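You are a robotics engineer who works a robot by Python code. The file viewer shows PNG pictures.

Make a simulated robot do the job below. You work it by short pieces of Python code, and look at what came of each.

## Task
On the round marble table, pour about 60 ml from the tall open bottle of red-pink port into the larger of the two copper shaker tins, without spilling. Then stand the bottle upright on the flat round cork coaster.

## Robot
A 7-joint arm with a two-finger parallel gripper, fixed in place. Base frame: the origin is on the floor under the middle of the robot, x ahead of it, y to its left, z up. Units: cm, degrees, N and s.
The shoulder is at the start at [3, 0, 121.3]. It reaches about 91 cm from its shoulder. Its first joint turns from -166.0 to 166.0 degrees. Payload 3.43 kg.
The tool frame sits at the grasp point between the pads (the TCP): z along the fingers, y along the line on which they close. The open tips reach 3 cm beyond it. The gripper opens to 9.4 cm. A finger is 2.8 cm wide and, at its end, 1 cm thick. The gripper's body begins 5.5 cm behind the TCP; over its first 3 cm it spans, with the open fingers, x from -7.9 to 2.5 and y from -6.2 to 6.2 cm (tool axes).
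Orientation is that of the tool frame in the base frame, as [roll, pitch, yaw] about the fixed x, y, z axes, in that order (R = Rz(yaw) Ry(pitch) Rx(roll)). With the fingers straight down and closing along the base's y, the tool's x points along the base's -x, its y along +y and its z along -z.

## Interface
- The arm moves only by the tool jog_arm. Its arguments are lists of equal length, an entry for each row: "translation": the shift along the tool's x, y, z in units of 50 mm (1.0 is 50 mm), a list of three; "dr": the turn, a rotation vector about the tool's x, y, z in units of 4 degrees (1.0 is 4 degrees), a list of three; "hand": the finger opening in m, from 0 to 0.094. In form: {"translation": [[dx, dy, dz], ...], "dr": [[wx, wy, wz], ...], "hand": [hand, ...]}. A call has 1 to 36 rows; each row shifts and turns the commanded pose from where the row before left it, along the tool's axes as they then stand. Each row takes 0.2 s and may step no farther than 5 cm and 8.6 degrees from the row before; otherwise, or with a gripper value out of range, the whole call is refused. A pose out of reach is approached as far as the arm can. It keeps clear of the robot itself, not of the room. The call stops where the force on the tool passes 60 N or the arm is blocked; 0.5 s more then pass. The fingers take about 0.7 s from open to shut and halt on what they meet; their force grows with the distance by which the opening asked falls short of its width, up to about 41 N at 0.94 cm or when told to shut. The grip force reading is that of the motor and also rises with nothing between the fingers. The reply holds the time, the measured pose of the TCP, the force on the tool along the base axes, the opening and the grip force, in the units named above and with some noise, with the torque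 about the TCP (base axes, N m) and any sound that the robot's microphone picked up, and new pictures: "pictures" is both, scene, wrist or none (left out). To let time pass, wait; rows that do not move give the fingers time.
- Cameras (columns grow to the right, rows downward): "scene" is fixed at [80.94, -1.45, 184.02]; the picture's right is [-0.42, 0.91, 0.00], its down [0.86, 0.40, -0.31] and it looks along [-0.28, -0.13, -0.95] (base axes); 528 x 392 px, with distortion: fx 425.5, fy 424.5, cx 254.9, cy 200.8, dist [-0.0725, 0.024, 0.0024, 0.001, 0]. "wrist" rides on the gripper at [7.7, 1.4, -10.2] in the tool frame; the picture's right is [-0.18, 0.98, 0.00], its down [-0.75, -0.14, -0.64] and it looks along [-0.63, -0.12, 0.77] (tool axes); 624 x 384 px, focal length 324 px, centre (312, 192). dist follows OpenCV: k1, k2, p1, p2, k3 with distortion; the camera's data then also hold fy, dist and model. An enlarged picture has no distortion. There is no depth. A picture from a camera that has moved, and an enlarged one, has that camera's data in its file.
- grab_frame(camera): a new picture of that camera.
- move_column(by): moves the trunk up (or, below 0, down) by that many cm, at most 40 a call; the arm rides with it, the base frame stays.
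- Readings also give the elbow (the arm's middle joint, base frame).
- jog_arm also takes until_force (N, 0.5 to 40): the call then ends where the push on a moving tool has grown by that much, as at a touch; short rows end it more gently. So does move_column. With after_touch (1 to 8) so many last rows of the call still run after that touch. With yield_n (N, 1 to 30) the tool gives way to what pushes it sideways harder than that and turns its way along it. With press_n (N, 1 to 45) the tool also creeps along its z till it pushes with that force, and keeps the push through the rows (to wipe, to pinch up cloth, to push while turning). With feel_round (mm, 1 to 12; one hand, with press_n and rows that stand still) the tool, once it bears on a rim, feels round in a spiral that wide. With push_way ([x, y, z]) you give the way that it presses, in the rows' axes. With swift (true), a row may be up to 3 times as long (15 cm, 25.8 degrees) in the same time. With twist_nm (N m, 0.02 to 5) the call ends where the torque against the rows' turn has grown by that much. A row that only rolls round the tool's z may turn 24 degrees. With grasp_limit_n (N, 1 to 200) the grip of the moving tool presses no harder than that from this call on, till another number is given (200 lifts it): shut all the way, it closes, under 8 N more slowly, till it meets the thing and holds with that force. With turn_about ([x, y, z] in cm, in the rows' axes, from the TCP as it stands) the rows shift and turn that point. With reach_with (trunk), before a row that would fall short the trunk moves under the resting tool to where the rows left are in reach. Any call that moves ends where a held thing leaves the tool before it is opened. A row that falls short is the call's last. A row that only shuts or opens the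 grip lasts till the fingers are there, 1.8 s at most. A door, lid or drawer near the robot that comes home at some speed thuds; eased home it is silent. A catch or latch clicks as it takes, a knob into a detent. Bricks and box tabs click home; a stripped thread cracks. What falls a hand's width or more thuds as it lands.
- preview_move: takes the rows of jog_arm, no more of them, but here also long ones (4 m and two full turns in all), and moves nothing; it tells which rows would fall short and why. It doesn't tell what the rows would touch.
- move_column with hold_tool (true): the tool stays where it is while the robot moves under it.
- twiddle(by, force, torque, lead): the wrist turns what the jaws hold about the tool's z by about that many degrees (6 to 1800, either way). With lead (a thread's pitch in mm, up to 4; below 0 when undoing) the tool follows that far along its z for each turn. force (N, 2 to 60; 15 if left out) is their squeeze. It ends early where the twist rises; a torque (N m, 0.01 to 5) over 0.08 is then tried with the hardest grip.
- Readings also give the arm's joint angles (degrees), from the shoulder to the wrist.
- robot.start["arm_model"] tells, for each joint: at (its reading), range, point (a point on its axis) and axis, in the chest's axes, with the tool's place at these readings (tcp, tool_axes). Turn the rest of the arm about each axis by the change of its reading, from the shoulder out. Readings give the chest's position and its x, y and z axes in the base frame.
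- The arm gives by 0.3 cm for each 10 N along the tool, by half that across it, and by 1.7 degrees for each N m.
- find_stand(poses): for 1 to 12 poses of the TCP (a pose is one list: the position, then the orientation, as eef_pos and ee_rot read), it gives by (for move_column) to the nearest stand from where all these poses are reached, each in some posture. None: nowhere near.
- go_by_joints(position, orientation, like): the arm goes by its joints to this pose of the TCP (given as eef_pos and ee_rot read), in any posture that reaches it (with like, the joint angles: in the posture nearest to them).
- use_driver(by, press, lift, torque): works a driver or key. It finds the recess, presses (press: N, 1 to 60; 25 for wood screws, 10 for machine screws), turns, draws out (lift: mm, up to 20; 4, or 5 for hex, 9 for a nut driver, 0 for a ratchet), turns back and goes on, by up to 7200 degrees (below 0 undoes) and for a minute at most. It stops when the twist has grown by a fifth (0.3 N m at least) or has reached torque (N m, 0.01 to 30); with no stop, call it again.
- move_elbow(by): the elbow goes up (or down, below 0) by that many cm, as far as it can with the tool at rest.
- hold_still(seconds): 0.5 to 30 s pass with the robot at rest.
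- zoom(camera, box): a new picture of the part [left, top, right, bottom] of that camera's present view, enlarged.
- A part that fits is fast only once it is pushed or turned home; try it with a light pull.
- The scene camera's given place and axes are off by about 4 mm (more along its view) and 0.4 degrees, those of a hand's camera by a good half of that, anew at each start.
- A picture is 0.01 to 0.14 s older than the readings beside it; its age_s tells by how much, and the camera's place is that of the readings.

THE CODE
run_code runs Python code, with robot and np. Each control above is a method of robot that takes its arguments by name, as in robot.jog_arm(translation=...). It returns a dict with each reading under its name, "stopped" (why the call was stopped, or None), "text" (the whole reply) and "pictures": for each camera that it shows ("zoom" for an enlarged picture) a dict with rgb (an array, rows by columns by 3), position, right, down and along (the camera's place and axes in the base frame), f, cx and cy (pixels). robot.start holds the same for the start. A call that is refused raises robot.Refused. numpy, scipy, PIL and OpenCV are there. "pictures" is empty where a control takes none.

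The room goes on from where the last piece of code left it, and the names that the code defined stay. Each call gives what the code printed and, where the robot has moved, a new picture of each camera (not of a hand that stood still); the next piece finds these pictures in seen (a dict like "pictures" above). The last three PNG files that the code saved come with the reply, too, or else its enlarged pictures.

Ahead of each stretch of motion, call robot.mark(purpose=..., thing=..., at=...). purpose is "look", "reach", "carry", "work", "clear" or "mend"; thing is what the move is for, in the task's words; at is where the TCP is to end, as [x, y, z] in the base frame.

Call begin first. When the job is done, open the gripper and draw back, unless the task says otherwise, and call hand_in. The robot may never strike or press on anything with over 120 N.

Request:
begin()

```text
The code runs in /workdir/runs/start0.
time_s: 0.0
eef_pos: [36.02, -29.37, 115.4]
ee_rot: [179.9, 0.0, 180.0]
wrist_force: [0.5, 0.2, -0.6]
wrist_torque: [0.05, 0.02, 0.0]
grip_width: 9.39
grip_force: 0.1
joint angles: [44.9, 19.7, 4.1, 109.5, -1.8, 50.8, -40.0]
elbow: [14.54, -11.01, 154.28]
trunk travel left (down, up): [-22.2, 36.8]
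chest position: [0.08, 0.01, 121.22]
chest axes: [[1.0, 0.0, -0.0002], [0.0, 1.0, 0.0001], [0.0002, -0.0001, 1.0]]
at 0 s; pictures: scene, wrist
```

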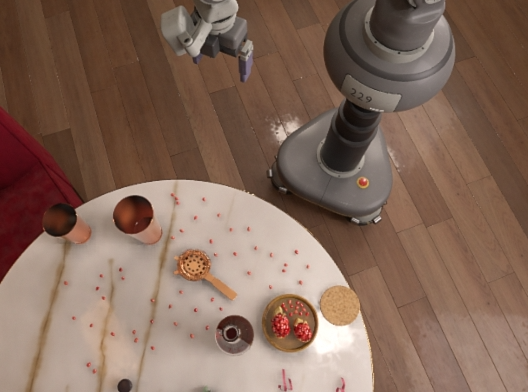

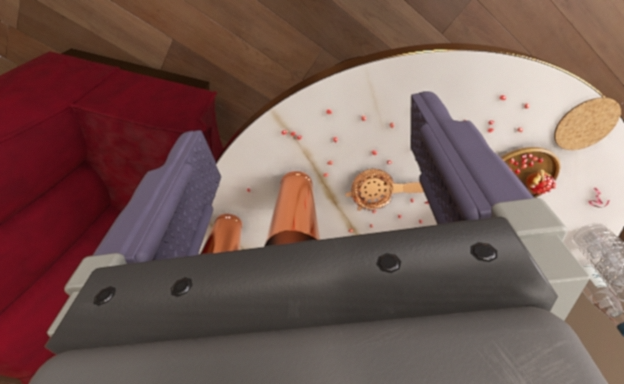

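```python
import json
s=robot.start
print({k:(v if k not in('pictures',) else None) for k,v in s.items()})
for c,p in s['pictures'].items():
    print(c,{k:v for k,v in p.items() if k!='rgb'})
z1=robot.zoom(camera='scene',box=[180,270,380,392])
z2=robot.zoom(camera='scene',box=[20,170,200,290])
z3=robot.zoom(camera='scene',box=[0,160,400,392])
```

```text
{'stopped': None, 'text': 'time_s: 0.0\neef_pos: [36.02, -29.37, 115.4]\nee_rot: [179.9, 0.0, 180.0]\nwrist_force: [0.5, 0.2, -0.6]\nwrist_torque: [0.05, 0.02, 0.0]\ngrip_width: 9.39\ngrip_force: 0.1\njoint angles: [44.9, 19.7, 4.1, 109.5, -1.8, 50.8, -40.0]\nelbow: [14.54, -11.01, 154.28]\ntrunk travel left (down, up): [-22.2, 36.8]\nchest position: [0.08, 0.01, 121.22]\nchest axes: [[1.0, 0.0, -0.0002], [0.0, 1.0, 0.0001], [0.0002, -0.0001, 1.0]]', 'time_s': 0.0, 'eef_pos': [36.02, -29.37, 115.4], 'ee_rot': [179.9, 0.0, 180.0], 'wrist_force': [0.5, 0.2, -0.6], 'wrist_torque': [0.05, 0.02, 0.0], 'grip_width': 9.39, 'grip_force': 0.1, 'joint angles': [44.9, 19.7, 4.1, 109.5, -1.8, 50.8, -40.0], 'elbow': [14.54, -11.01, 154.28], 'trunk travel left (down, up)': [-22.2, 36.8], 'chest position': [0.08, 0.01, 121.22], 'chest axes': [[1.0, 0.0, -0.0002], [0.0, 1.0, 0.0001], [0.0002, -0.0001, 1.0]], 'pictures': None, 'arm_model': {'at': [44.95, 19.71, 4.08, 109.54, -1.78, 50.82, -39.98], 'range': [[-164.0, 164.0], [-84.0, 118.0], [-147.0, 147.0], [2.0, 147.0], [-164.0, 164.0], [-115.0, 115.0], [-172.0, 172.0]], 'point': [[2.98, 0.01, -16.54], [2.98, 0.01, 0.02], [5.58, -2.59, 10.31], [14.34, -10.95, 33.03], [22.47, -17.92, 29.15], [36.04, -29.3, 14.71], [36.04, -29.3, 7.71]], 'axis': [[0.0002, -0.0001, -1.0], [0.7065, 0.7077, 0.0], [0.2385, -0.2381, 0.9415], [0.6572, 0.7533, 0.024], [0.594, -0.4981, -0.6317], [0.6425, 0.7663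, -0.0001], [0.0, -0.0001, -1.0]], 'slides': [False, False, False, False, False, False, False], 'tcp': [36.04, -29.3, -5.79], 'tool_axes': [[-1.0, -0.0001, 0.0], [-0.0001, 1.0, -0.0001], [0.0, -0.0001, -1.0]]}}
scene {'position': array([ 80.94,  -1.45, 184.02]), 'right': array([-0.4214,  0.9069,  0.    ]), 'down': array([ 0.8609,  0.4001, -0.3142]), 'along': array([-0.2849, -0.1324, -0.9494]), 'f': 425.5, 'cx': 254.9, 'cy': 200.8, 'fy': 424.5, 'dist': array([-0.0725,  0.024 ,  0.0024,  0.001 ,  0.    ]), 'model': 'radial', 'age_s': 0.106}
wrist {'position': array([ 28.39, -28.03, 125.61]), 'right': array([0.1842, 0.9829, 0.002 ]), 'down': array([ 0.7531, -0.1425,  0.6423]), 'along': array([ 0.6315, -0.1168, -0.7665]), 'f': 324.2, 'cx': 312.0, 'cy': 192.0, 'age_s': 0.035}
at 0 s; pictures: 002_zoom.png, 003_zoom.png, 004_zoom.png
```

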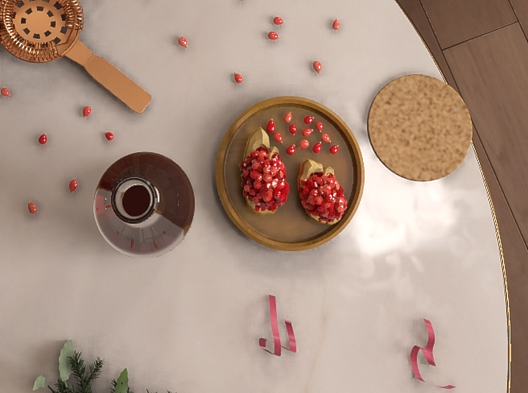

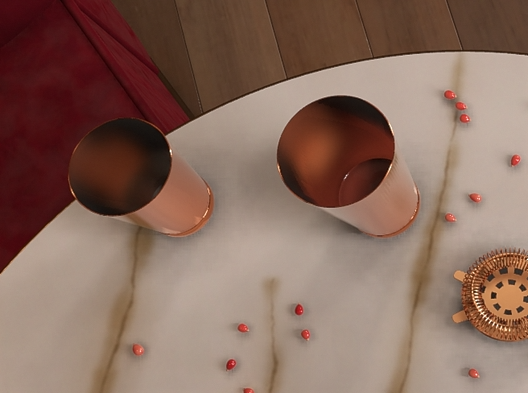

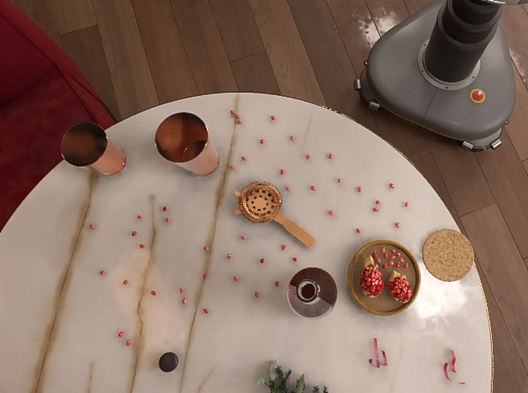

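```python
print({k:v for k,v in z1['pictures']['zoom'].items() if k!='rgb'})
w1=robot.zoom(camera='wrist',box=[190,80,440,260])
w2=robot.zoom(camera='wrist',box=[440,60,624,230])
w3=robot.zoom(camera='wrist',box=[480,180,624,384])
print({k:v for k,v in w1['pictures']['zoom'].items() if k!='rgb'},w1['pictures']['zoom']['rgb'].shape)
```

```text
{'position': array([ 80.94,  -1.45, 184.02]), 'right': array([-0.4214,  0.9069,  0.    ]), 'down': array([ 0.8609,  0.4001, -0.3142]), 'along': array([-0.2849, -0.1324, -0.9494]), 'f': 1105.7, 'cx': 197.7, 'cy': -146.7, 'age_s': 0.106}
{'position': array([ 28.39, -28.03, 125.61]), 'right': array([0.1842, 0.9829, 0.002 ]), 'down': array([ 0.7531, -0.1425,  0.6423]), 'along': array([ 0.6315, -0.1168, -0.7665]), 'f': 691.6, 'cx': 305.6, 'cy': 238.9, 'age_s': 0.035} (384, 624, 3)
at 0 s; pictures: 005_zoom.png, 006_zoom.png, 007_zoom.png
```

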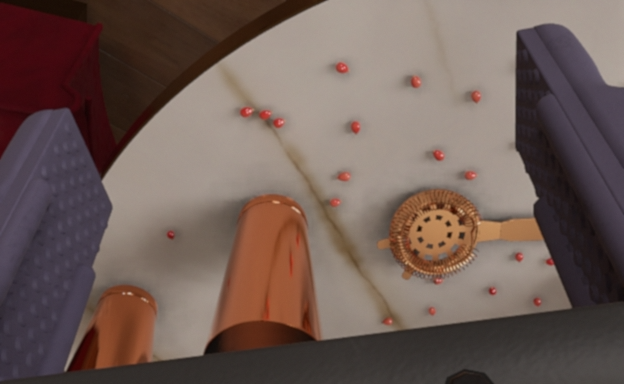

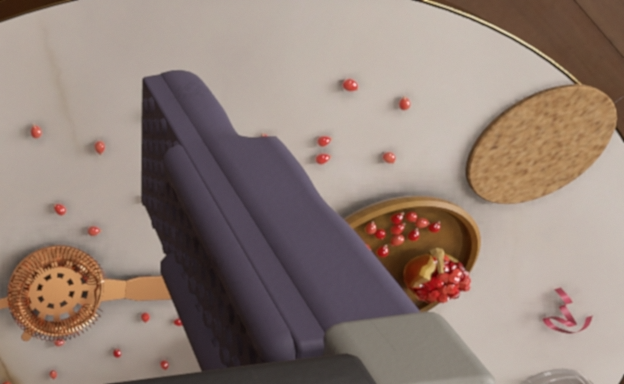

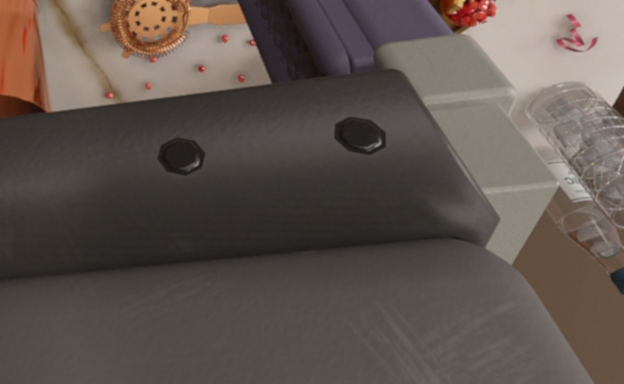

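```python
import cv2
from PIL import Image
from scipy.spatial.transform import Rotation as Rot
from scipy.optimize import least_squares
def P(r): return r['pictures']['zoom'] if 'pictures' in r else r
def ray(p,u,v):
    p=P(p)
    if 'dist' in p:
        K=np.array([[p['f'],0,p['cx']],[0,p['fy'],p['cy']],[0,0,1]])
        x,y=cv2.undistortPoints(np.array([[[u,v]]],float),K,np.array(p['dist']))[0,0]
    else:
        x=(u-p['cx'])/p['f'];y=(v-p['cy'])/p['f']
    d=np.array(p['along'])+x*np.array(p['right'])+y*np.array(p['down'])
    return np.array(p['position'],float),d/np.linalg.norm(d)
def proj(p,X):
    p=P(p);X=np.atleast_2d(X)-np.array(p['position'])
    z=X@np.array(p['along']);x=X@np.array(p['right'])/z;y=X@np.array(p['down'])/z
    if 'dist' in p:
        k1,k2,p1,p2,k3=p['dist'];r2=x*x+y*y;g=1+k1*r2+k2*r2*r2
        x,y=x*g+2*p1*x*y+p2*(r2+2*x*x),y*g+p1*(r2+2*y*y)+2*p2*x*y
    return np.c_[p['cx']+p['f']*x,p['cy']+p.get('fy',p['f'])*y]
def tri(*obs):
    A=np.zeros((3,3));b=np.zeros(3);rs=[ray(*o) for o in obs]
    for o,d in rs:
        M=np.eye(3)-np.outer(d,d);A+=M;b+=M@o
    X=np.linalg.solve(A,b)
    return X,[float(np.linalg.norm(np.cross(X-o,d))) for o,d in rs]
def onz(p,u,v,z):
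    o,d=ray(p,u,v);return o+d*(z-o[2])/d[2]
np.set_printoptions(precision=2,suppress=True)
pairs=[((z2,450,94),(w1,246,112)),((z2,461,105),(w1,265,115)),((z2,465,118),(w1,279,123)),((z2,515,160),(w1,355,127)),((z2,475,198),(w1,344,176)),((z2,451,217),(w1,335,202)),
((z1,336,24),(w2,404,103)),((z1,316,67),(w2,389,157)),((z1,278,20),(w2,324,141)),((z1,273,35),(w2,323,158)),((z1,420,127),(w2,543,143))]
for a,b in pairs: print(tri(a,b))
z4=robot.zoom(camera='scene',box=[200,305,280,365])
z5=robot.zoom(camera='scene',box=[95,185,185,253])
z6=robot.zoom(camera='scene',box=[25,190,115,258])
```

```text
(array([ 55.91, -38.  ,  74.53]), [0.1587186415044273, 0.1587186415044144])
(array([ 56.46, -36.5 ,  74.57]), [0.1564836728511375, 0.1564836728511341])
(array([ 57.44, -35.53,  74.55]), [0.14131183069817954, 0.1413118306981876])
(array([ 59.11, -29.3 ,  74.4 ]), [0.11784031062267147, 0.11784031062267822])
(array([ 63.95, -30.98,  74.39]), [0.11030447568734478, 0.11030447568733999])
(array([ 66.52, -32.16,  74.57]), [0.1709052085018625, 0.17090520850187407])
(array([58.51,  3.21, 74.54]), [0.04917774863812621, 0.04917774863812101])
(array([63.19,  3.11, 74.44]), [0.011677722390348332, 0.011677722390347058])
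(array([60.6 , -2.19, 74.66]), [0.06652650823392071, 0.06652650823392871])
(array([62.16, -2.03, 74.64]), [0.0480462637012463, 0.048046263701242264])
(array([64.17, 14.53, 74.42]), [0.10490815550790347, 0.1049081555078986])
at 0 s; pictures: 008_zoom.png, 009_zoom.png, 010_zoom.png
```

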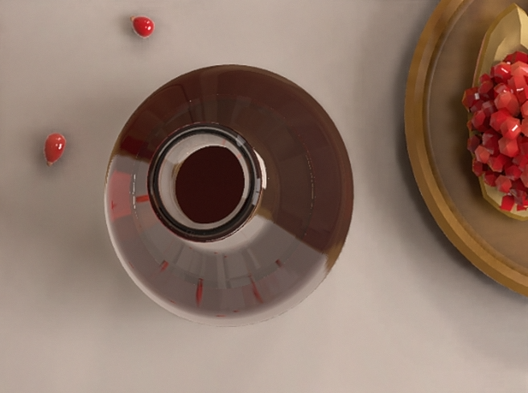

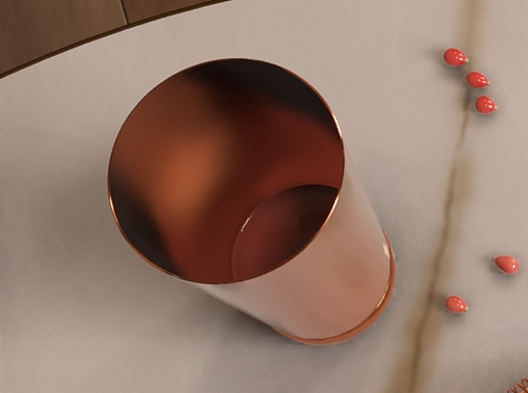

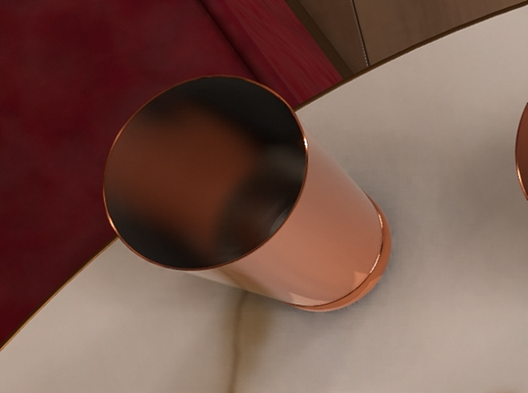

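```python
def circ(p,pts,z):
    X=np.array([onz(p,u,v,z)[:2] for u,v in pts])
    r=least_squares(lambda c:np.linalg.norm(X-c[:2],axis=1)-c[2],[*X.mean(0),3])
    return r.x,np.abs(r.fun).max()
TZ=74.1
bigrim=[(108,183),(226,58),(344,160),(220,283),(140,108),(300,245),(312,88),(140,254)]
bigbase=[(395,270),(385,305),(355,334),(320,345),(285,338),(391,245)]
print('big base',circ(z5,bigbase,TZ+.2))
for z in (88,90,91,92,93,94): print(z,circ(z5,bigrim,z))
smrim=[(104,190),(220,75),(307,155),(190,270),(140,108),(270,240),(285,100),(125,244)]
smbase=[(391,240),(380,280),(350,304),(320,312),(383,210)]
print('small base',circ(z6,smbase,TZ+.2))
for z in (86,88,90,91,92): print(z,circ(z6,smrim,z))
body=[(105,195),(228,64),(354,195),(230,327),(142,103),(318,105),(318,287),(140,288)]
neck=[(148,183),(204,124),(260,183),(204,242)]
for z in (74,80,85,90,95,100,105,110): print(z,circ(z4,body,z),circ(z4,neck,z))
print('coaster',circ(z1,[(367,124),(418,74),(472,130),(420,181)],TZ+.5))
print('plate',circ(z1,[(215,173),(290,97),(365,173),(290,250)],TZ+1.5))
print('stopper',onz(z3,168,362,TZ+2),'green',onz(z3,285,375,TZ+3),'strainer',onz(z3,260,202,TZ+1),onz(z3,312,243,TZ+1))
print('table',circ(z3,[(0,232),(110,127),(235,92),(350,118),(440,200),(485,300),(493,380)],TZ))
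print('wrist big base',onz(w1,272,195,TZ+.3),'rim near', onz(w1,258,321,92))
print('glass', onz(w3,560,100,TZ), ray(w3,620,280))
```

```text
big base (array([ 67.86, -38.45,   3.41]), np.float64(0.014102002582217388))
88 (array([ 67.29, -39.58,   4.78]), np.float64(0.1485101998224545))
90 (array([ 67.58, -38.78,   4.68]), np.float64(0.1454168818766579))
91 (array([ 67.72, -38.39,   4.64]), np.float64(0.14387022280542983))
92 (array([ 67.86, -37.99,   4.59]), np.float64(0.1423235638343474))
93 (array([ 68.  , -37.59,   4.54]), np.float64(0.1407769046716849))
94 (array([ 68.15, -37.19,   4.49]), np.float64(0.1392302456857495))
small base (array([ 76.04, -55.39,   3.04]), np.float64(0.04371655581630751))
86 (array([ 75.86, -56.12,   4.31]), np.float64(0.04457943265480058))
88 (array([ 75.97, -55.  ,   4.22]), np.float64(0.043669833916839096))
90 (array([ 76.07, -53.89,   4.13]), np.float64(0.04276023521313199))
91 (array([ 76.12, -53.33,   4.09]), np.float64(0.04230543586101376))
92 (array([ 76.17, -52.77,   4.04]), np.float64(0.041850636504184635))
74 (array([81.85, -6.61,  4.8 ]), np.float64(0.05969980203802194)) (array([81.89, -7.67,  2.16]), np.float64(0.006101684442511246))
80 (array([81.81, -6.33,  4.54]), np.float64(0.056444041208658646)) (array([81.84, -7.33,  2.05]), np.float64(0.0057689257476285505))
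85 (array([81.76, -6.1 ,  4.32]), np.float64(0.05373090718421736)) (array([81.79, -7.05,  1.95]), np.float64(0.005491626830190555))
90 (array([81.72, -5.86,  4.1 ]), np.float64(0.051017773024735646)) (array([81.75, -6.77,  1.85]), np.float64(0.005214327906868599))
95 (array([81.68, -5.63,  3.88]), np.float64(0.04830463909229632)) (array([81.71, -6.49,  1.75]), np.float64(0.004937028989744574))
100 (array([81.64, -5.39,  3.67]), np.float64(0.04559150506616394)) (array([81.66, -6.2 ,  1.65]), np.float64(0.00465973007063103))
105 (array([81.6 , -5.16,  3.45]), np.float64(0.042878371020725226)) (array([81.62, -5.92,  1.55]), np.float64(0.004382431149556165))
110 (array([81.56, -4.92,  3.23]), np.float64(0.04016523699815355)) (array([81.58, -5.64,  1.46]), np.float64(0.004105132229967445))
coaster (array([64.27, 14.36,  5.04]), np.float64(0.0129300780633681))
plate (array([73.43,  4.66,  7.  ]), np.float64(0.06839933026744571))
stopper [103.66 -25.04  76.1 ] green [96.48 -4.77 77.1 ] strainer [ 70.64 -23.57  75.1 ] [ 73.5  -10.62  75.1 ]
table (array([ 96.79, -17.77,  50.09]), np.float64(0.2840065609308837))
wrist big base [ 64.85 -37.89  74.4 ] rim near [ 62.87 -37.83  92.  ]
glass [95.1  25.34 74.1 ] (array([ 28.39, -28.03, 125.61]), array([ 0.78,  0.53, -0.34]))
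at 0 s; pictures: none, as the robot has not moved
```

```python
z7=robot.zoom(camera='scene',box=[140,0,290,111])
p=P(z7)
im=p['rgb'].copy()
for X in ([36.02,-29.37,115.4],[28.39,-28.03,125.61],[36.02+7.9,-29.37,120.9]):
    u,v=proj(z7,X)[0];cv2.circle(im,(int(u),int(v)),4,(0,255,0),1);print(u,v)
Image.fromarray(im).resize((1056,784)).save('a.png')
print([m for m in dir(robot) if not m.startswith('_')])
```

```text
290.12683241635585 199.78934981423333
364.832757272043 -32.582929666737414
213.972476608855 248.12878958417207
['Refused', 'start']
at 0 s; pictures: a.png
```

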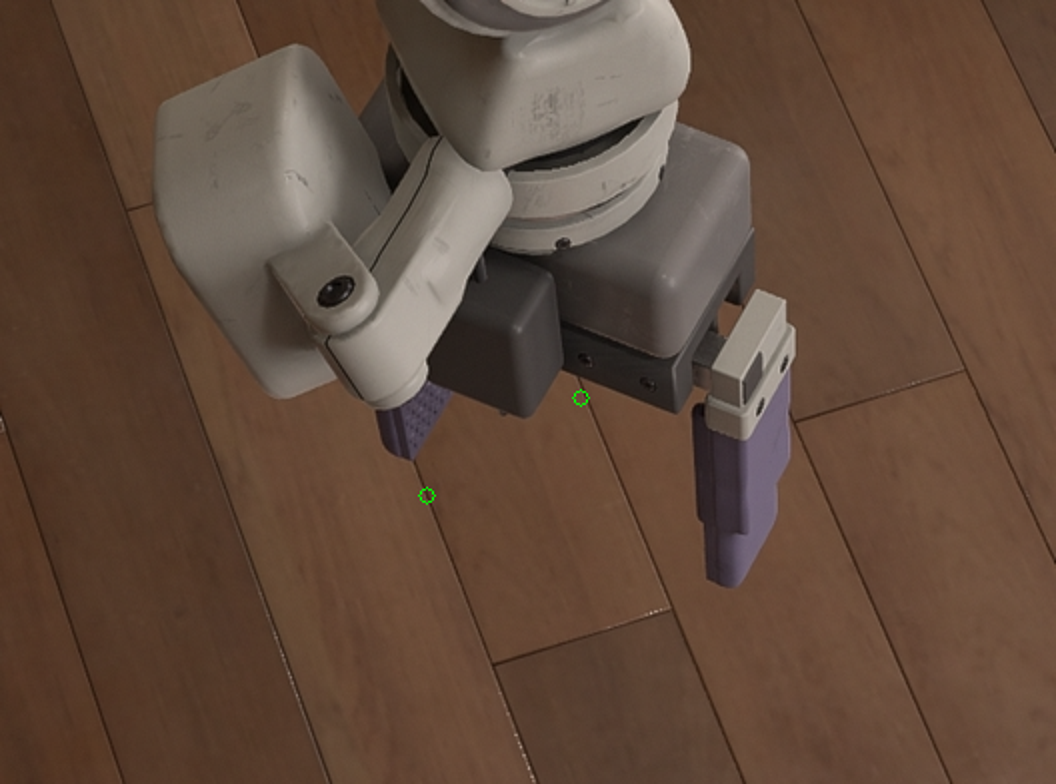

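```python
def Rm(rpy): return Rot.from_euler('xyz',rpy,degrees=True).as_matrix()
def rpy(R): return Rot.from_matrix(R).as_euler('xyz',degrees=True)
def Rax(ax,deg): 
    ax=np.array(ax,float);return Rot.from_rotvec(ax/np.linalg.norm(ax)*np.radians(deg)).as_matrix()
Rdown=np.diag([-1.,1,-1])
def Rtool(az,up,roll=0): return Rax([0,0,1],az)@Rax([0,1,0],-up)@Rdown@Rax([0,0,1],roll)
cmd=[np.array([36.02,-29.35,115.41]),Rdown.copy()]
def rows(poses,start=None):
    p,R=start or cmd;T=[];D=[]
    for q,Q in poses:
        T.append((R.T@(np.array(q)-p)/5).tolist());D.append((np.degrees(Rot.from_matrix(R.T@Q).as_rotvec())/4).tolist());p,R=np.array(q),Q
    return T,D
log=[]
def go(poses,hand,**k):
    T,D=rows(poses)
    H=[hand]*len(T) if np.isscalar(hand) else list(hand)
    r=robot.jog_arm(translation=T,dr=D,hand=H,**k)
    cmd[0]=np.array(poses[-1][0],float);cmd[1]=poses[-1][1]
    log.append(r)
    return r
def prev(poses,hand=0.094,start=None):
    T,D=rows(poses,start);return robot.preview_move(translation=T,dr=D,hand=[hand]*len(T))['text']
def err(r):
    return np.array(r['eef_pos'])-cmd[0],np.degrees(Rot.from_matrix(Rm(r['ee_rot'])@cmd[1].T).as_rotvec())
w0=robot.start['pictures']['wrist'];R0=Rm(robot.start['ee_rot'])
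camT={k:R0.T@np.array(w0[k]) for k in('right','down','along')};camP=R0.T@(w0['position']-np.array(robot.start['eef_pos']))
def wcam(p,R): return dict(position=p+R@camP,f=324.2,cx=312,cy=192,**{k:R@v for k,v in camT.items()})
def bez(C,s):
    C=np.array(C,float)
    while len(C)>1: C=C[:-1]*(1-s)+C[1:]*s
    return C[0]
def ease(n): 
    t=np.arange(1,n+1)/n;return t*t*(3-2*t)
C=[cmd[0].copy(),[46,-17,108],[55,-6.5,92],[66,-5.9,89.5]]
def appr(s): return bez(C,s),Rtool(14*np.sin(np.pi*s),90*s)
for s_ in (.3,.4,.5,.55,.6,.7,.8,.9,1):
    p,R=appr(s_);print(s_,p,proj(wcam(p,R),[[81.7,-5.9,74],[81.7,-5.9,90],[81.7,-5.9,106]]).ravel())
print(prev([appr(s) for s in ease(20)]+[(np.array([81.7,-5.9,88]),Rtool(0,90))]))
```

```text
0.3 [ 44.82 -18.95 107.02] [360.82 101.37 374.57 178.36 391.96 275.76]
0.4 [ 47.72 -15.93 103.81] [336.04  63.57 349.21 153.17 364.65 258.25]
0.5 [ 50.63 -13.22 100.61] [314.34  23.94 329.32 131.02 345.34 245.55]
0.55 [ 52.09 -11.99  99.06] [304.65   3.2  321.49 121.16 338.55 240.67]
0.6 [ 53.57 -10.86  97.57] [295.77 -18.35 315.13 112.11 333.58 236.52]
0.7 [56.56 -8.9  94.8 ] [280.5  -64.92 306.83  96.2  328.62 229.57]
0.8 [59.62 -7.38 92.44] [ 268.52 -119.11  304.28   82.61  329.18  223.05]
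0.9 [62.76 -6.37 90.63] [ 259.38 -188.24  306.91   70.38  333.64  215.84]
1 [66.  -5.9 89.5] [ 251.84 -290.35  314.01   58.8   340.54  207.79]
every row is in reach
at 0 s; pictures: scene, wrist
```

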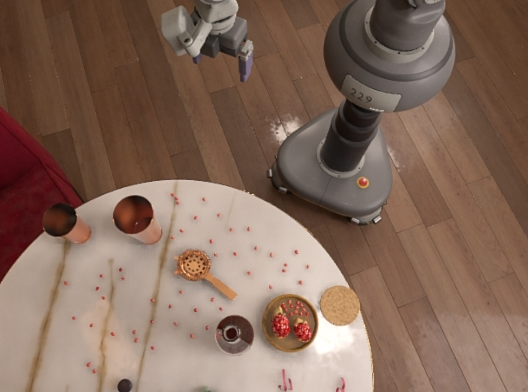

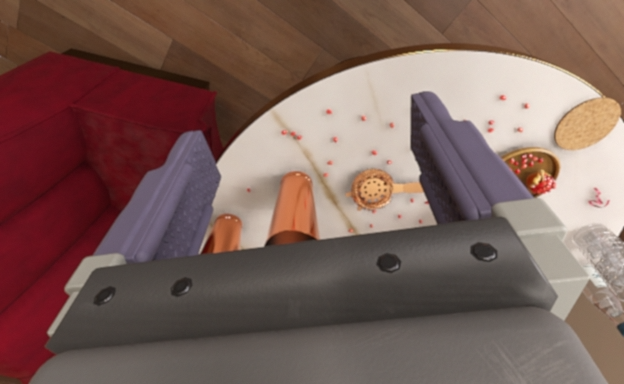

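```python
robot.mark(purpose='reach',thing='tall open bottle of red-pink port',at=[81.7,-5.9,88])
r=go([appr(0.54*s) for s in ease(12)],0.094)
print(r['text'],err(r))
wa=robot.zoom(camera='wrist',box=[220,0,440,135])
wb=robot.zoom(camera='wrist',box=[220,115,440,250])
```

```text
time_s: 3.0
eef_pos: [51.84, -12.12, 99.33]
ee_rot: [-179.9, 48.6, -166.0]
wrist_force: [0.0, 0.4, 1.1]
wrist_torque: [-0.03, 0.01, 0.01]
grip_width: 9.39
grip_force: 0.0
joint angles: [71.2, 63.4, 54.8, 126.3, 11.3, -22.8, -76.1]
elbow: [16.76, -30.78, 135.77]
joints allow a turn about the tool's z of: [330.0, -270.0]
trunk travel left (down, up): [-22.2, 36.8]
chest position: [0.08, 0.01, 121.23]
chest axes: [[1.0, 0.0, -0.0001], [0.0, 1.0, 0.0001], [0.0001, -0.0001, 1.0]] (array([ 0.04,  0.11, -0.04]), array([-0.06, -0.02,  0.04]))
at 3 s; pictures: scene, wrist, 015_zoom.png, 016_zoom.png
```

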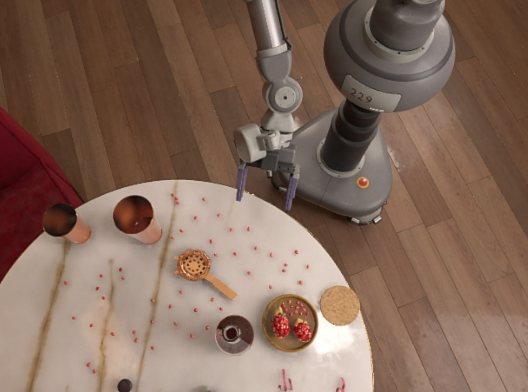

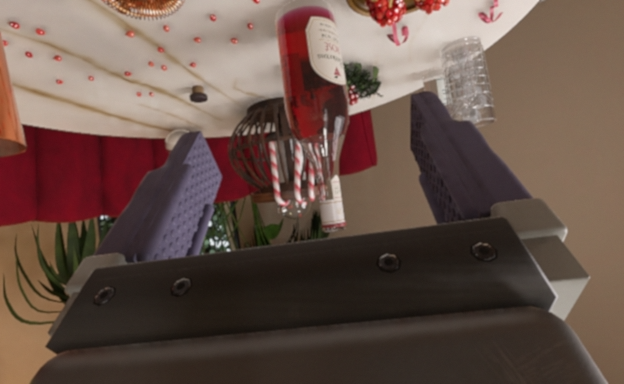

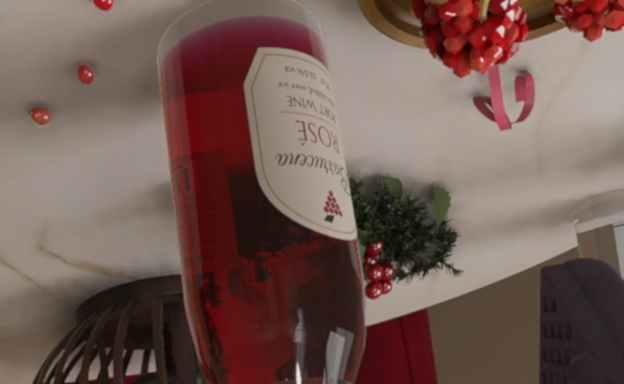

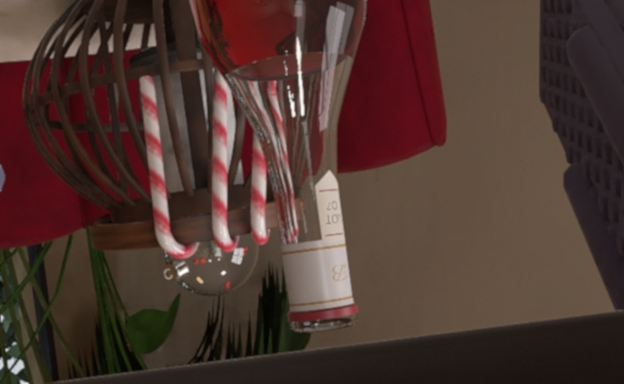

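```python
tiles=[robot.zoom(camera='wrist',box=b) for b in ([250,0,370,74],[255,55,375,129],[262,110,382,184],[270,165,390,239])]
viewA=tiles+[wa,wb];rA=r
def rectify(pics,axis_pt,axis=(0,0,1),half=6,lo=-2,hi=32,ppc=40,grid=True):
    axis=np.array(axis,float);axis_pt=np.array(axis_pt,float)
    c=P(pics[0])['position'];d=axis_pt-c;d-=axis*(d@axis);d/=np.linalg.norm(d);e=np.cross(d,axis)
    us=np.arange(-half*ppc,half*ppc+1)/ppc;hs=np.arange(hi*ppc,lo*ppc-1,-1)/ppc
    U,H=np.meshgrid(us,hs);X=axis_pt+U[...,None]*e+H[...,None]*axis
    out=np.zeros(U.shape+(3,),np.uint8);done=np.zeros(U.shape,bool)
    for p in pics:
        p=P(p);uv=proj(p,X.reshape(-1,3)).reshape(U.shape+(2,)).astype(np.float32)-0.0
        h,w=p['rgb'].shape[:2];ok=(uv[...,0]>0)&(uv[...,0]<w-1)&(uv[...,1]>0)&(uv[...,1]<h-1)&~done
        im=cv2.remap(np.ascontiguousarray(p['rgb']),uv[...,0],uv[...,1],cv2.INTER_CUBIC);out[ok]=im[ok];done|=ok
    if grid:
        for k in range(int(np.ceil(lo)),int(hi)+1):
            y=int((hi-k)*ppc);cv2.line(out,(0,y),(18,y),(0,255,0),1);cv2.putText(out,str(k),(20,y+4),0,.4,(0,255,0),1)
            for j in range(-int(half)+1,int(half)): cv2.circle(out,(int((j+half)*ppc),y),1,(0,255,255) if j else (255,255,0),-1)
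    return out,e
im,e=rectify(viewA,[81.7,-5.9,TZ])
print(e,P(tiles[0])['position'])
g=(255*(im/255.)**0.7).astype(np.uint8)
Image.fromarray(g[:720]).resize((722,1080)).save('a.png');Image.fromarray(g[640:]).resize((722,1080)).save('b.png')
```

```text
[ 0.19 -0.98  0.  ] [ 39.15 -13.97 100.31]
at 3 s; pictures: a.png, b.png
```

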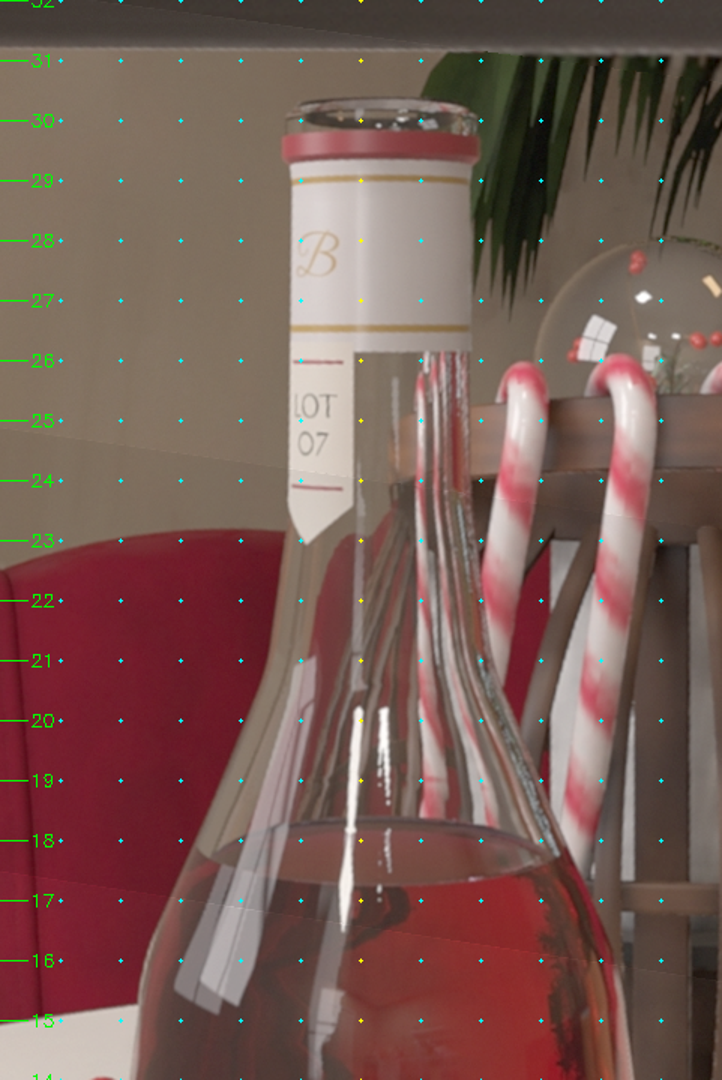

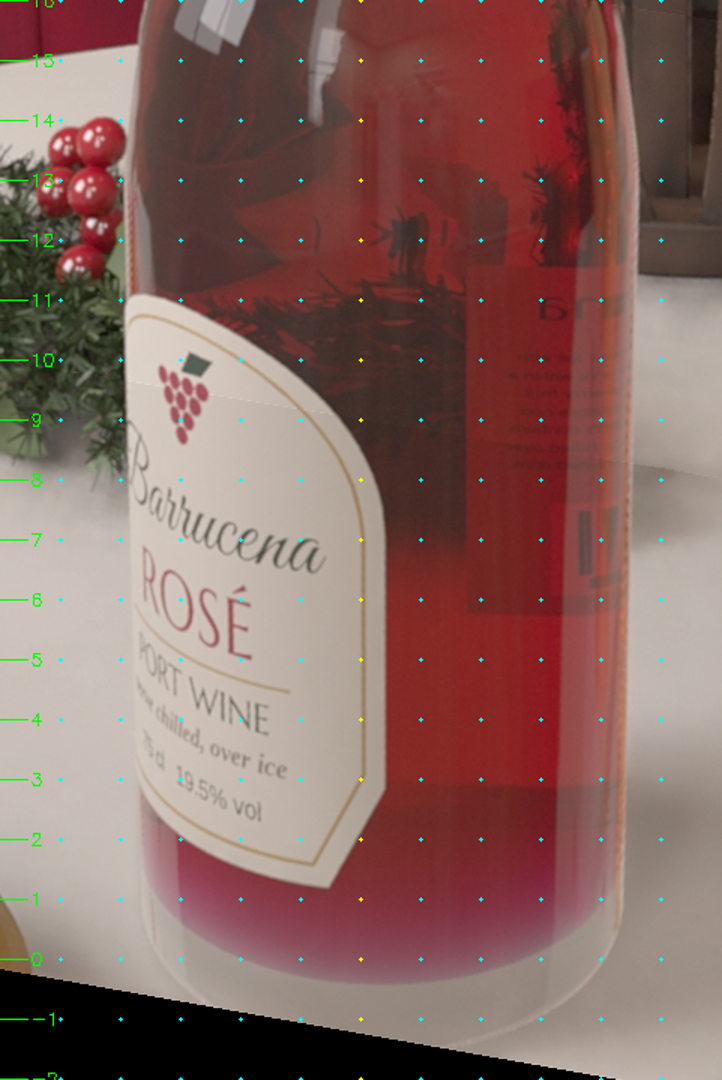

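```python
B=np.array([81.75,-6.2,TZ]);HG=11.8;AZ=11;UP=76
Rg=Rtool(AZ,UP);G=B+[0,0,HG]
pre=G-9.5*Rg[:,2]
from scipy.spatial.transform import Slerp
def slerp(A,Bm,s): return Slerp([0,1],Rot.from_matrix([A,Bm]))(float(np.clip(s,0,1))).as_matrix()
p0,Rs=cmd[0].copy(),cmd[1].copy()
C2=[p0,p0+np.array([5,3,-5.]),pre-7*Rg[:,2],pre]
path=[(bez(C2,s),slerp(Rs,Rg,s)) for s in ease(11)]
print(pre,prev(path+[(G,Rg)]))
robot.mark(purpose='reach',thing='tall open bottle of red-pink port',at=G.tolist())
r=go(path,0.094);rB=r
print(r['text'],err(r))
viewB=[robot.zoom(camera='wrist',box=b) for b in ([190,0,440,154],[200,100,450,254])]
z8=robot.zoom(camera='scene',box=[160,220,360,368])
```

```text
[72.7  -7.96 88.2 ] every row is in reach
time_s: 6.5
eef_pos: [72.82, -8.03, 88.26]
ee_rot: [-179.6, 75.9, -168.3]
wrist_force: [0.4, -0.2, -0.1]
wrist_torque: [-0.01, 0.01, 0.0]
grip_width: 9.39
grip_force: 0.0
joint angles: [54.4, 111.3, 70.6, 79.1, -36.8, -21.3, -65.6]
elbow: [25.44, -25.16, 106.98]
joints allow a turn about the tool's z of: [260.0, -250.0]
trunk travel left (down, up): [-22.2, 36.8]
chest position: [0.05, -0.01, 121.3]
chest axes: [[1.0, 0.0, -0.0002], [0.0, 1.0, 0.0001], [0.0002, -0.0001, 1.0]] (array([ 0.12, -0.07,  0.06]), array([-0.11,  0.08,  0.31]))
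at 6 s; pictures: scene, wrist, 024_zoom.png, 025_zoom.png, 026_zoom.png
```

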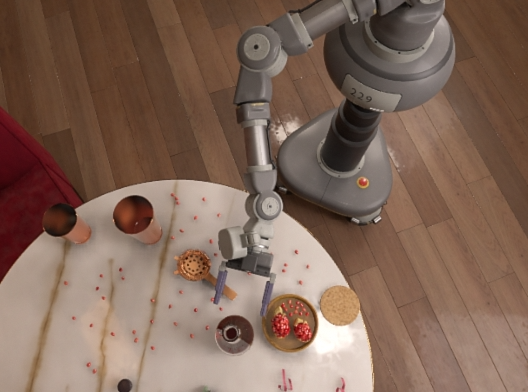

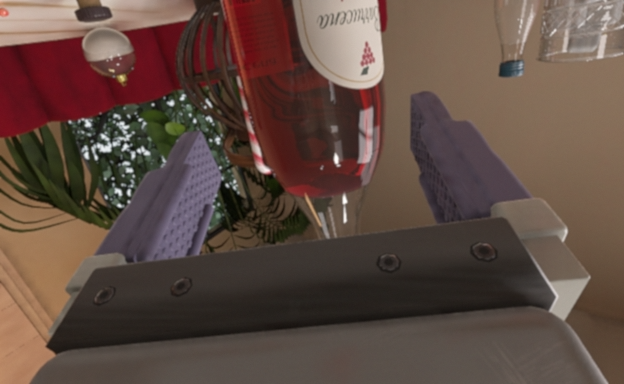

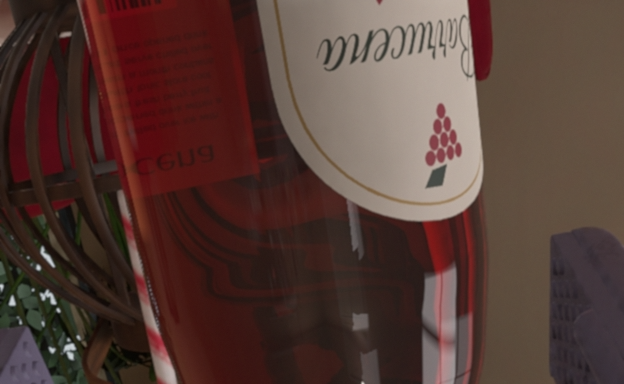

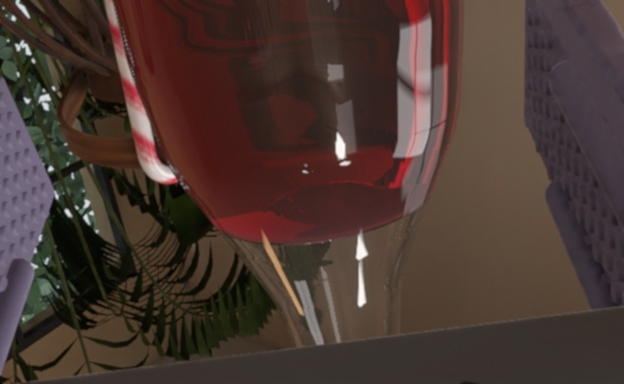

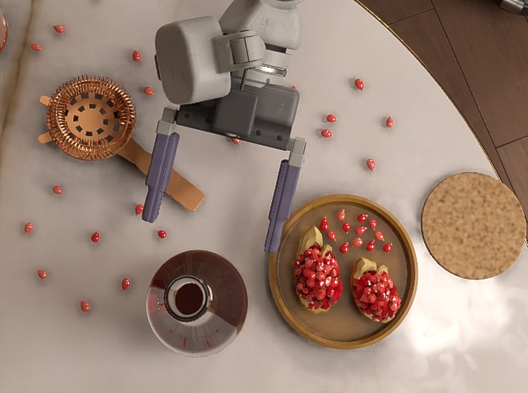

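```python
im,e=rectify(viewB,B,lo=4,hi=23,ppc=60)
print(e,P(viewB[0])['position'])
g=(255*(im/255.)**0.6).astype(np.uint8)
Image.fromarray(g).save('a.png')
z9=robot.zoom(camera='scene',box=[190,215,320,312])
im=P(z9)['rgb'].copy();im=cv2.resize(im,None,fx=2,fy=2,interpolation=cv2.INTER_CUBIC)
Rt=Rm(rB['ee_rot']);pt=np.array(rB['eef_pos'])
for q in ([0,4.7,3],[0,-4.7,3],[0,0,0],[-7.9,0,-5.5],[-2.5,6.2,-5.5],[-2.5,-6.2,-5.5]):
    u,v=proj(z9,pt+Rt@np.array(q))[0]*2;cv2.circle(im,(int(u),int(v)),3,(0,255,0),1)
Image.fromarray(im).save('b.png')
```

```text
[ 0.13 -0.99  0.  ] [60.96 -8.99 83.26]
at 6 s; pictures: a.png, b.png
```

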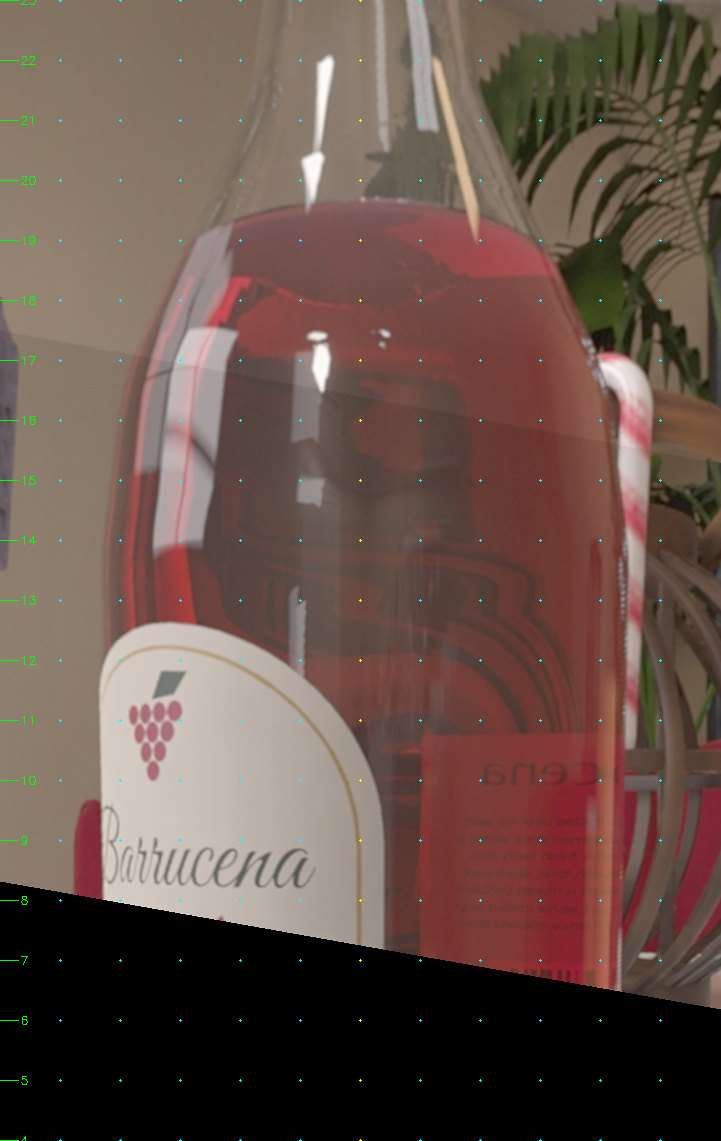

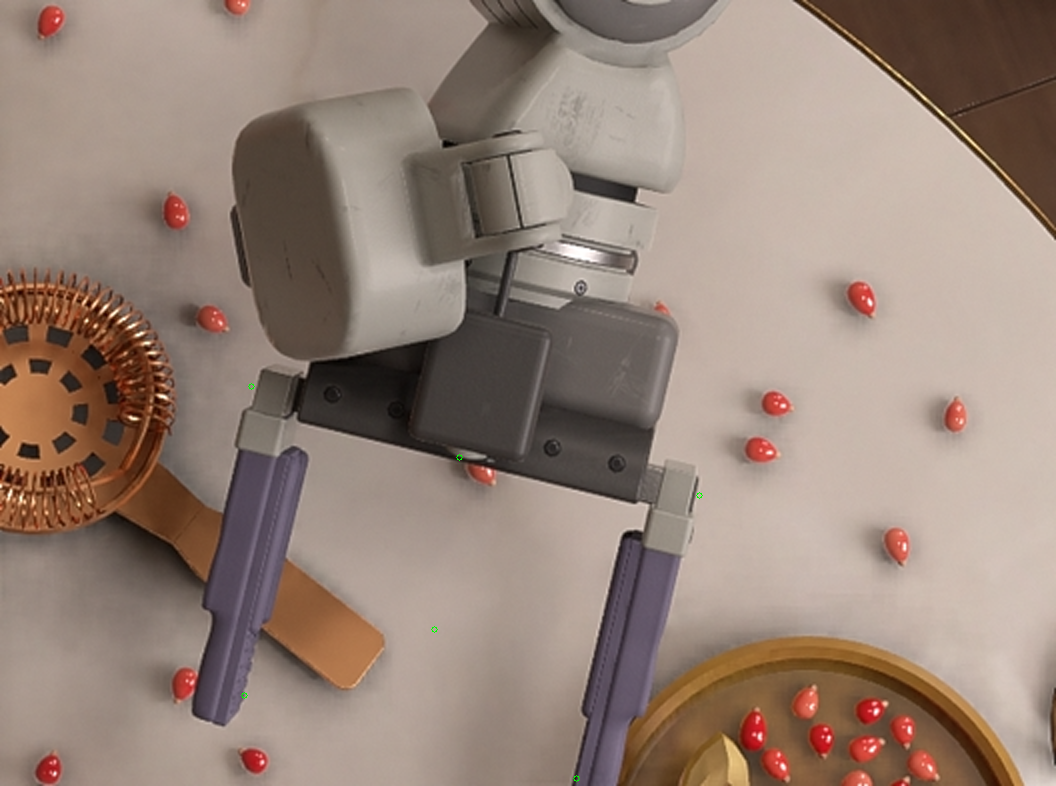

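```python
z10=robot.zoom(camera='scene',box=[200,255,290,322])
im=cv2.resize(P(z10)['rgb'],None,fx=2,fy=2,interpolation=cv2.INTER_CUBIC);Image.fromarray(im).save('a.png')
def seedc(p,u,v,rad=12):
    a=P(p)['rgb'].astype(float);u=int(u);v=int(v)
    y0,x0=max(v-rad,0),max(u-rad,0);s=a[y0:v+rad+1,x0:u+rad+1]
    m=((s[...,0]-s[...,1])/(s[...,0]+s[...,1]+10)>0.22).astype(np.uint8)
    from scipy.ndimage import binary_fill_holes
    m=binary_fill_holes(m).astype(np.uint8)
    n,l,st,c=cv2.connectedComponentsWithStats(m);c=c[1:]+[x0,y0]
    return c[np.argmin(np.linalg.norm(c-[u,v],axis=1))]
pr=pairs[:10]+[((z1,73,185),(wa,85,74)),((z1,32,207),(wa,39,116))]
tracks=[[(o[0],*seedc(*o)) for o in t] for t in pr[2:]]
for t in tracks: print([np.round(o[1:],1) for o in t],tri(*t))
Image.fromarray(np.hstack([P(tiles[1])['rgb'],P(viewB[0])['rgb']])).save('b.png')
```

```text
[array([464.2, 118.1]), array([277.7, 122.5])] (array([ 57.46, -35.64,  74.4 ]), [0.14987084586277455, 0.1498708458627687])
[array([514.8, 159.8]), array([355. , 126.9])] (array([ 59.1 , -29.32,  74.4 ]), [0.1062145842780018, 0.10621458427799813])
[array([475. , 197.5]), array([343.5, 176.3])] (array([ 63.91, -31.01,  74.45]), [0.13074164929894252, 0.1307416492989556])
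[array([449.7, 217.5]), array([334.3, 202.1])] (array([ 66.6 , -32.26,  74.47]), [0.1486346540080673, 0.14863465400806294])
[array([335.3,  24.2]), array([403.5, 103.8])] (array([58.56,  3.16, 74.57]), [0.03955942362734538, 0.0395594236273624])
[array([316.5,  65.8]), array([388.2, 157.5])] (array([63.11,  3.05, 74.55]), [0.05294577701493259, 0.05294577701494482])
[array([277.6,  20.5]), array([323.2, 140.5])] (array([60.63, -2.2 , 74.53]), [0.059874948709482984, 0.05987494870947591])
[array([272.7,  35.4]), array([321.8, 158.3])] (array([62.21, -2.05, 74.56]), [0.06670515550026967, 0.06670515550026442])
[array([ 72.8, 185.2]), array([85. , 73.9])] (array([ 83.15, -13.54,  75.12]), [0.12345823129597329, 0.1234582312959729])
[array([ 32. , 207.6]), array([ 40.1, 115. ])] (array([ 86.55, -16.09,  75.19]), [0.1178043649289156, 0.117804364928919])
at 6 s; pictures: a.png, b.png
```

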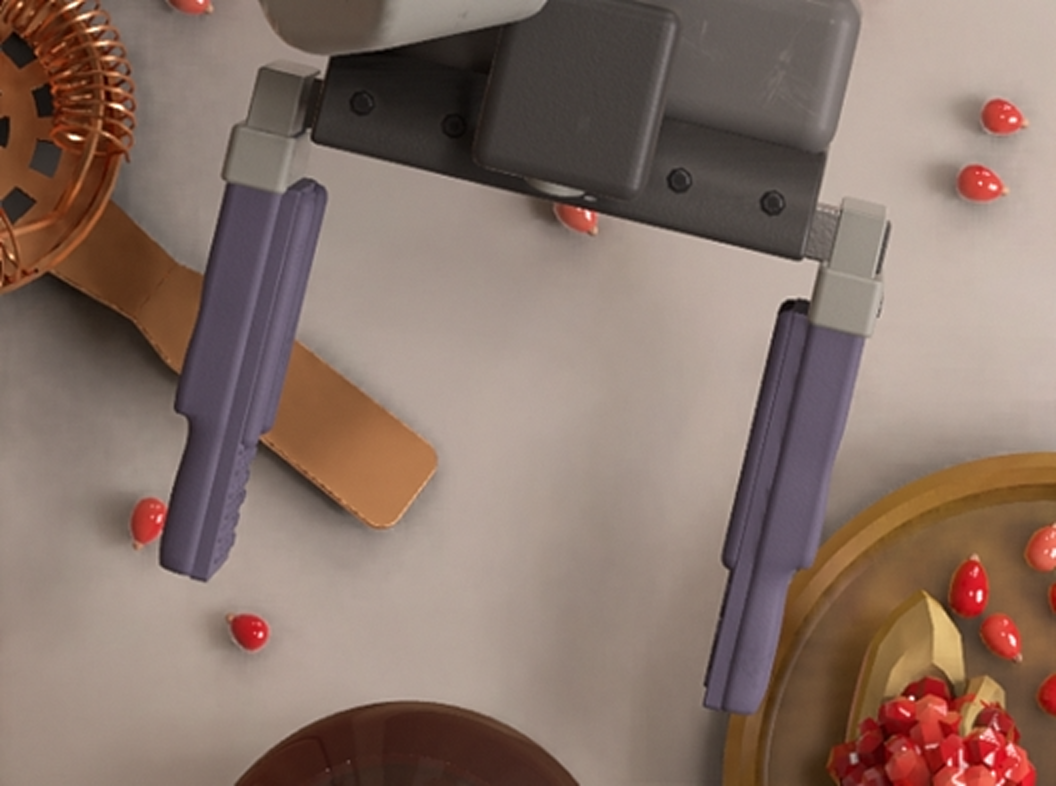

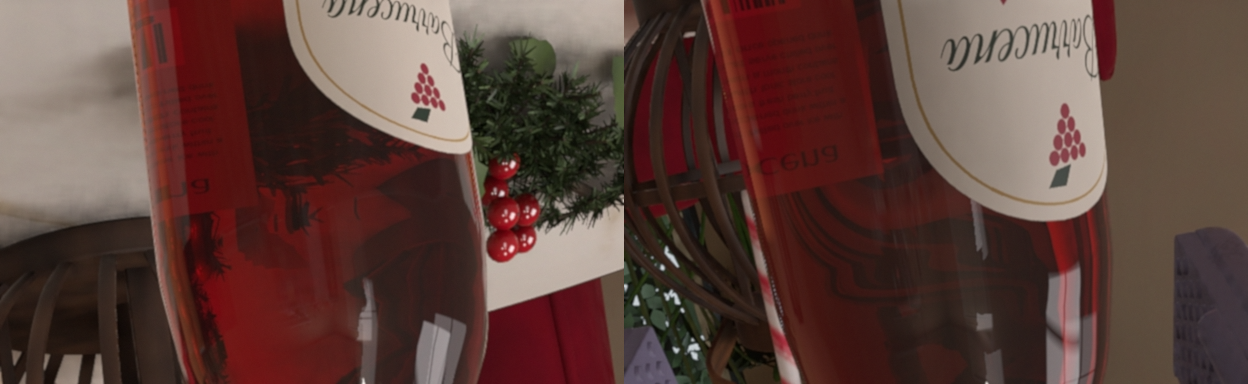

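```python
def isscene(p): return abs(P(p)['position'][2]-184.02)<1e-3
def corr(p,c=None):
    c=CAL if c is None else c
    p=dict(P(p));M=np.array([p['right'],p['down'],p['along']]).T
    k=c[:6] if isscene(p) else c[6:12]
    p['position']=np.array(p['position'])+M@k[:3]
    M=M@Rot.from_rotvec(np.radians(k[3:6])).as_matrix()
    p['right'],p['down'],p['along']=M.T
    return p
free=[[(tiles[1],424,68),(viewB[0],441,110)],[(tiles[1],421.5,115),(viewB[0],436,176.5)]]
ps,Rs0=np.array(robot.start['eef_pos']),Rm(robot.start['ee_rot'])
def res(x):
    c=x[:12];zs=x[12];x0,z0,y1,y2=x[13:17];S=x[17:17+2*len(tracks)].reshape(-1,2);F=x[17+2*len(tracks):].reshape(-1,3)
    o=[c/np.array([.3,.3,.5,.3,.3,.3,.15,.15,.2,.2,.2,.2]),[(x0+2)/.5]]
    for t,s in zip(tracks,S):
        for p,u,v in t: o.append((proj(corr(p,c),[*s,zs])[0]-[u,v])/1.0)
    for t,s in zip(free,F):
        for p,u,v in t: o.append((proj(corr(p,c),s)[0]-[u,v])/2.0)
    for q,uv,sg in (([x0,-y2,z0],(361,103),2),([x0,-y1,z0],(454,126),2),([x0,y1,z0],(680,180),2),([x0,y2,z0],(772,202),2),([-.5,-5.2,3],(187,577),4),([-.5,5.2,3],(730,712),4)):
        o.append((proj(corr(z10,c),pt+Rt@np.array(q))[0]-np.array(uv)/2)/sg)
    for q,uv,sg in (([x0,y1,z0],(584,359),2),([x0,y2,z0],(647,383),2),([-.6,-5.2,3],(403,459),5),([-.6,5.2,3],(727,586),5)):
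        o.append((proj(corr(z7,c),ps+Rs0@np.array(q))[0]-np.array(uv)/2)/sg)
    return np.concatenate(o)
x0=np.r_[np.zeros(12),75,-2,-6,2,4,np.ravel([tri(*t)[0][:2] for t in tracks]),np.ravel([tri(*t)[0] for t in free])]
sol=least_squares(res,x0);CAL=sol.x[:12]
sd=np.sqrt(np.diag(np.linalg.inv(sol.jac.T@sol.jac)))
print(sol.x[:17],sd[:17],sol.x[-6:],np.sqrt((sol.fun**2).mean()))
TZ=sol.x[12]-0.35
print('big base',circ(corr(z5),bigbase,TZ+.2),onz(corr(w1),272,195,TZ+.2))
for z in (90,91,92,93): print(z,circ(corr(z5),bigrim,z),onz(corr(w1),258,321,z))
print('body',circ(corr(z4),body,86),'neck',circ(corr(z4),neck,104.3))
print('coaster',circ(corr(z1),[(367,124),(418,74),(472,130),(420,181)],TZ+.5),tri((corr(z1),420,127),(corr(w2),543,143)))
```

```text
[ 0.27 -0.26 -0.04  0.31  0.02  0.1   0.08 -0.08 -0.33  0.2   0.11 -0.06
 75.24 -2.22 -6.59  2.17  3.95] [0.22 0.25 0.2  0.15 0.14 0.11 0.1  0.14 0.09 0.16 0.1  0.1  0.23 0.16
 0.09 0.05 0.05] [77.86 -3.61 83.84 77.7  -3.89 85.05] 0.4206576276143487
big base (array([ 67.01, -38.37,   3.39]), np.float64(0.013419890846491533)) [ 64.   -37.5   75.09]
90 (array([ 66.69, -38.96,   4.7 ]), np.float64(0.14319422288502892)) [ 64.64 -38.18  90.  ]
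91 (array([ 66.84, -38.56,   4.65]), np.float64(0.14167317135533342)) [ 63.62 -37.89  91.  ]
92 (array([ 66.98, -38.16,   4.6 ]), np.float64(0.14015211966527286)) [ 62.6  -37.61  92.  ]
93 (array([ 67.13, -37.76,   4.55]), np.float64(0.13863106803884495)) [ 61.58 -37.32  93.  ]
body (array([80.94, -6.15,  4.28]), np.float64(0.05383131416970777)) neck (array([80.91, -6.02,  1.57]), np.float64(0.004507033402622707))
coaster (array([63.53, 14.18,  5.01]), np.float64(0.011396105445892424)) (array([63.38, 14.41, 74.99]), [0.1418681137006529, 0.14186811370065516])
at 6 s; pictures: none, as the robot has not moved
```

```python
TZ=74.9;B=np.array([81.1,-6.25,TZ])
imA,e=rectify([corr(p) for p in viewA],B,lo=-2,hi=31,ppc=60)
imB,e=rectify([corr(p) for p in viewB],B,lo=5,hi=23,ppc=60)
g=lambda im:(255*(im/255.)**0.65).astype(np.uint8)
Image.fromarray(g(imA[:1140])).save('a.png');Image.fromarray(g(imA[900:])).save('b.png');Image.fromarray(g(imB)).save('c.png')
```

```text
at 6 s; pictures: a.png, b.png, c.png
```

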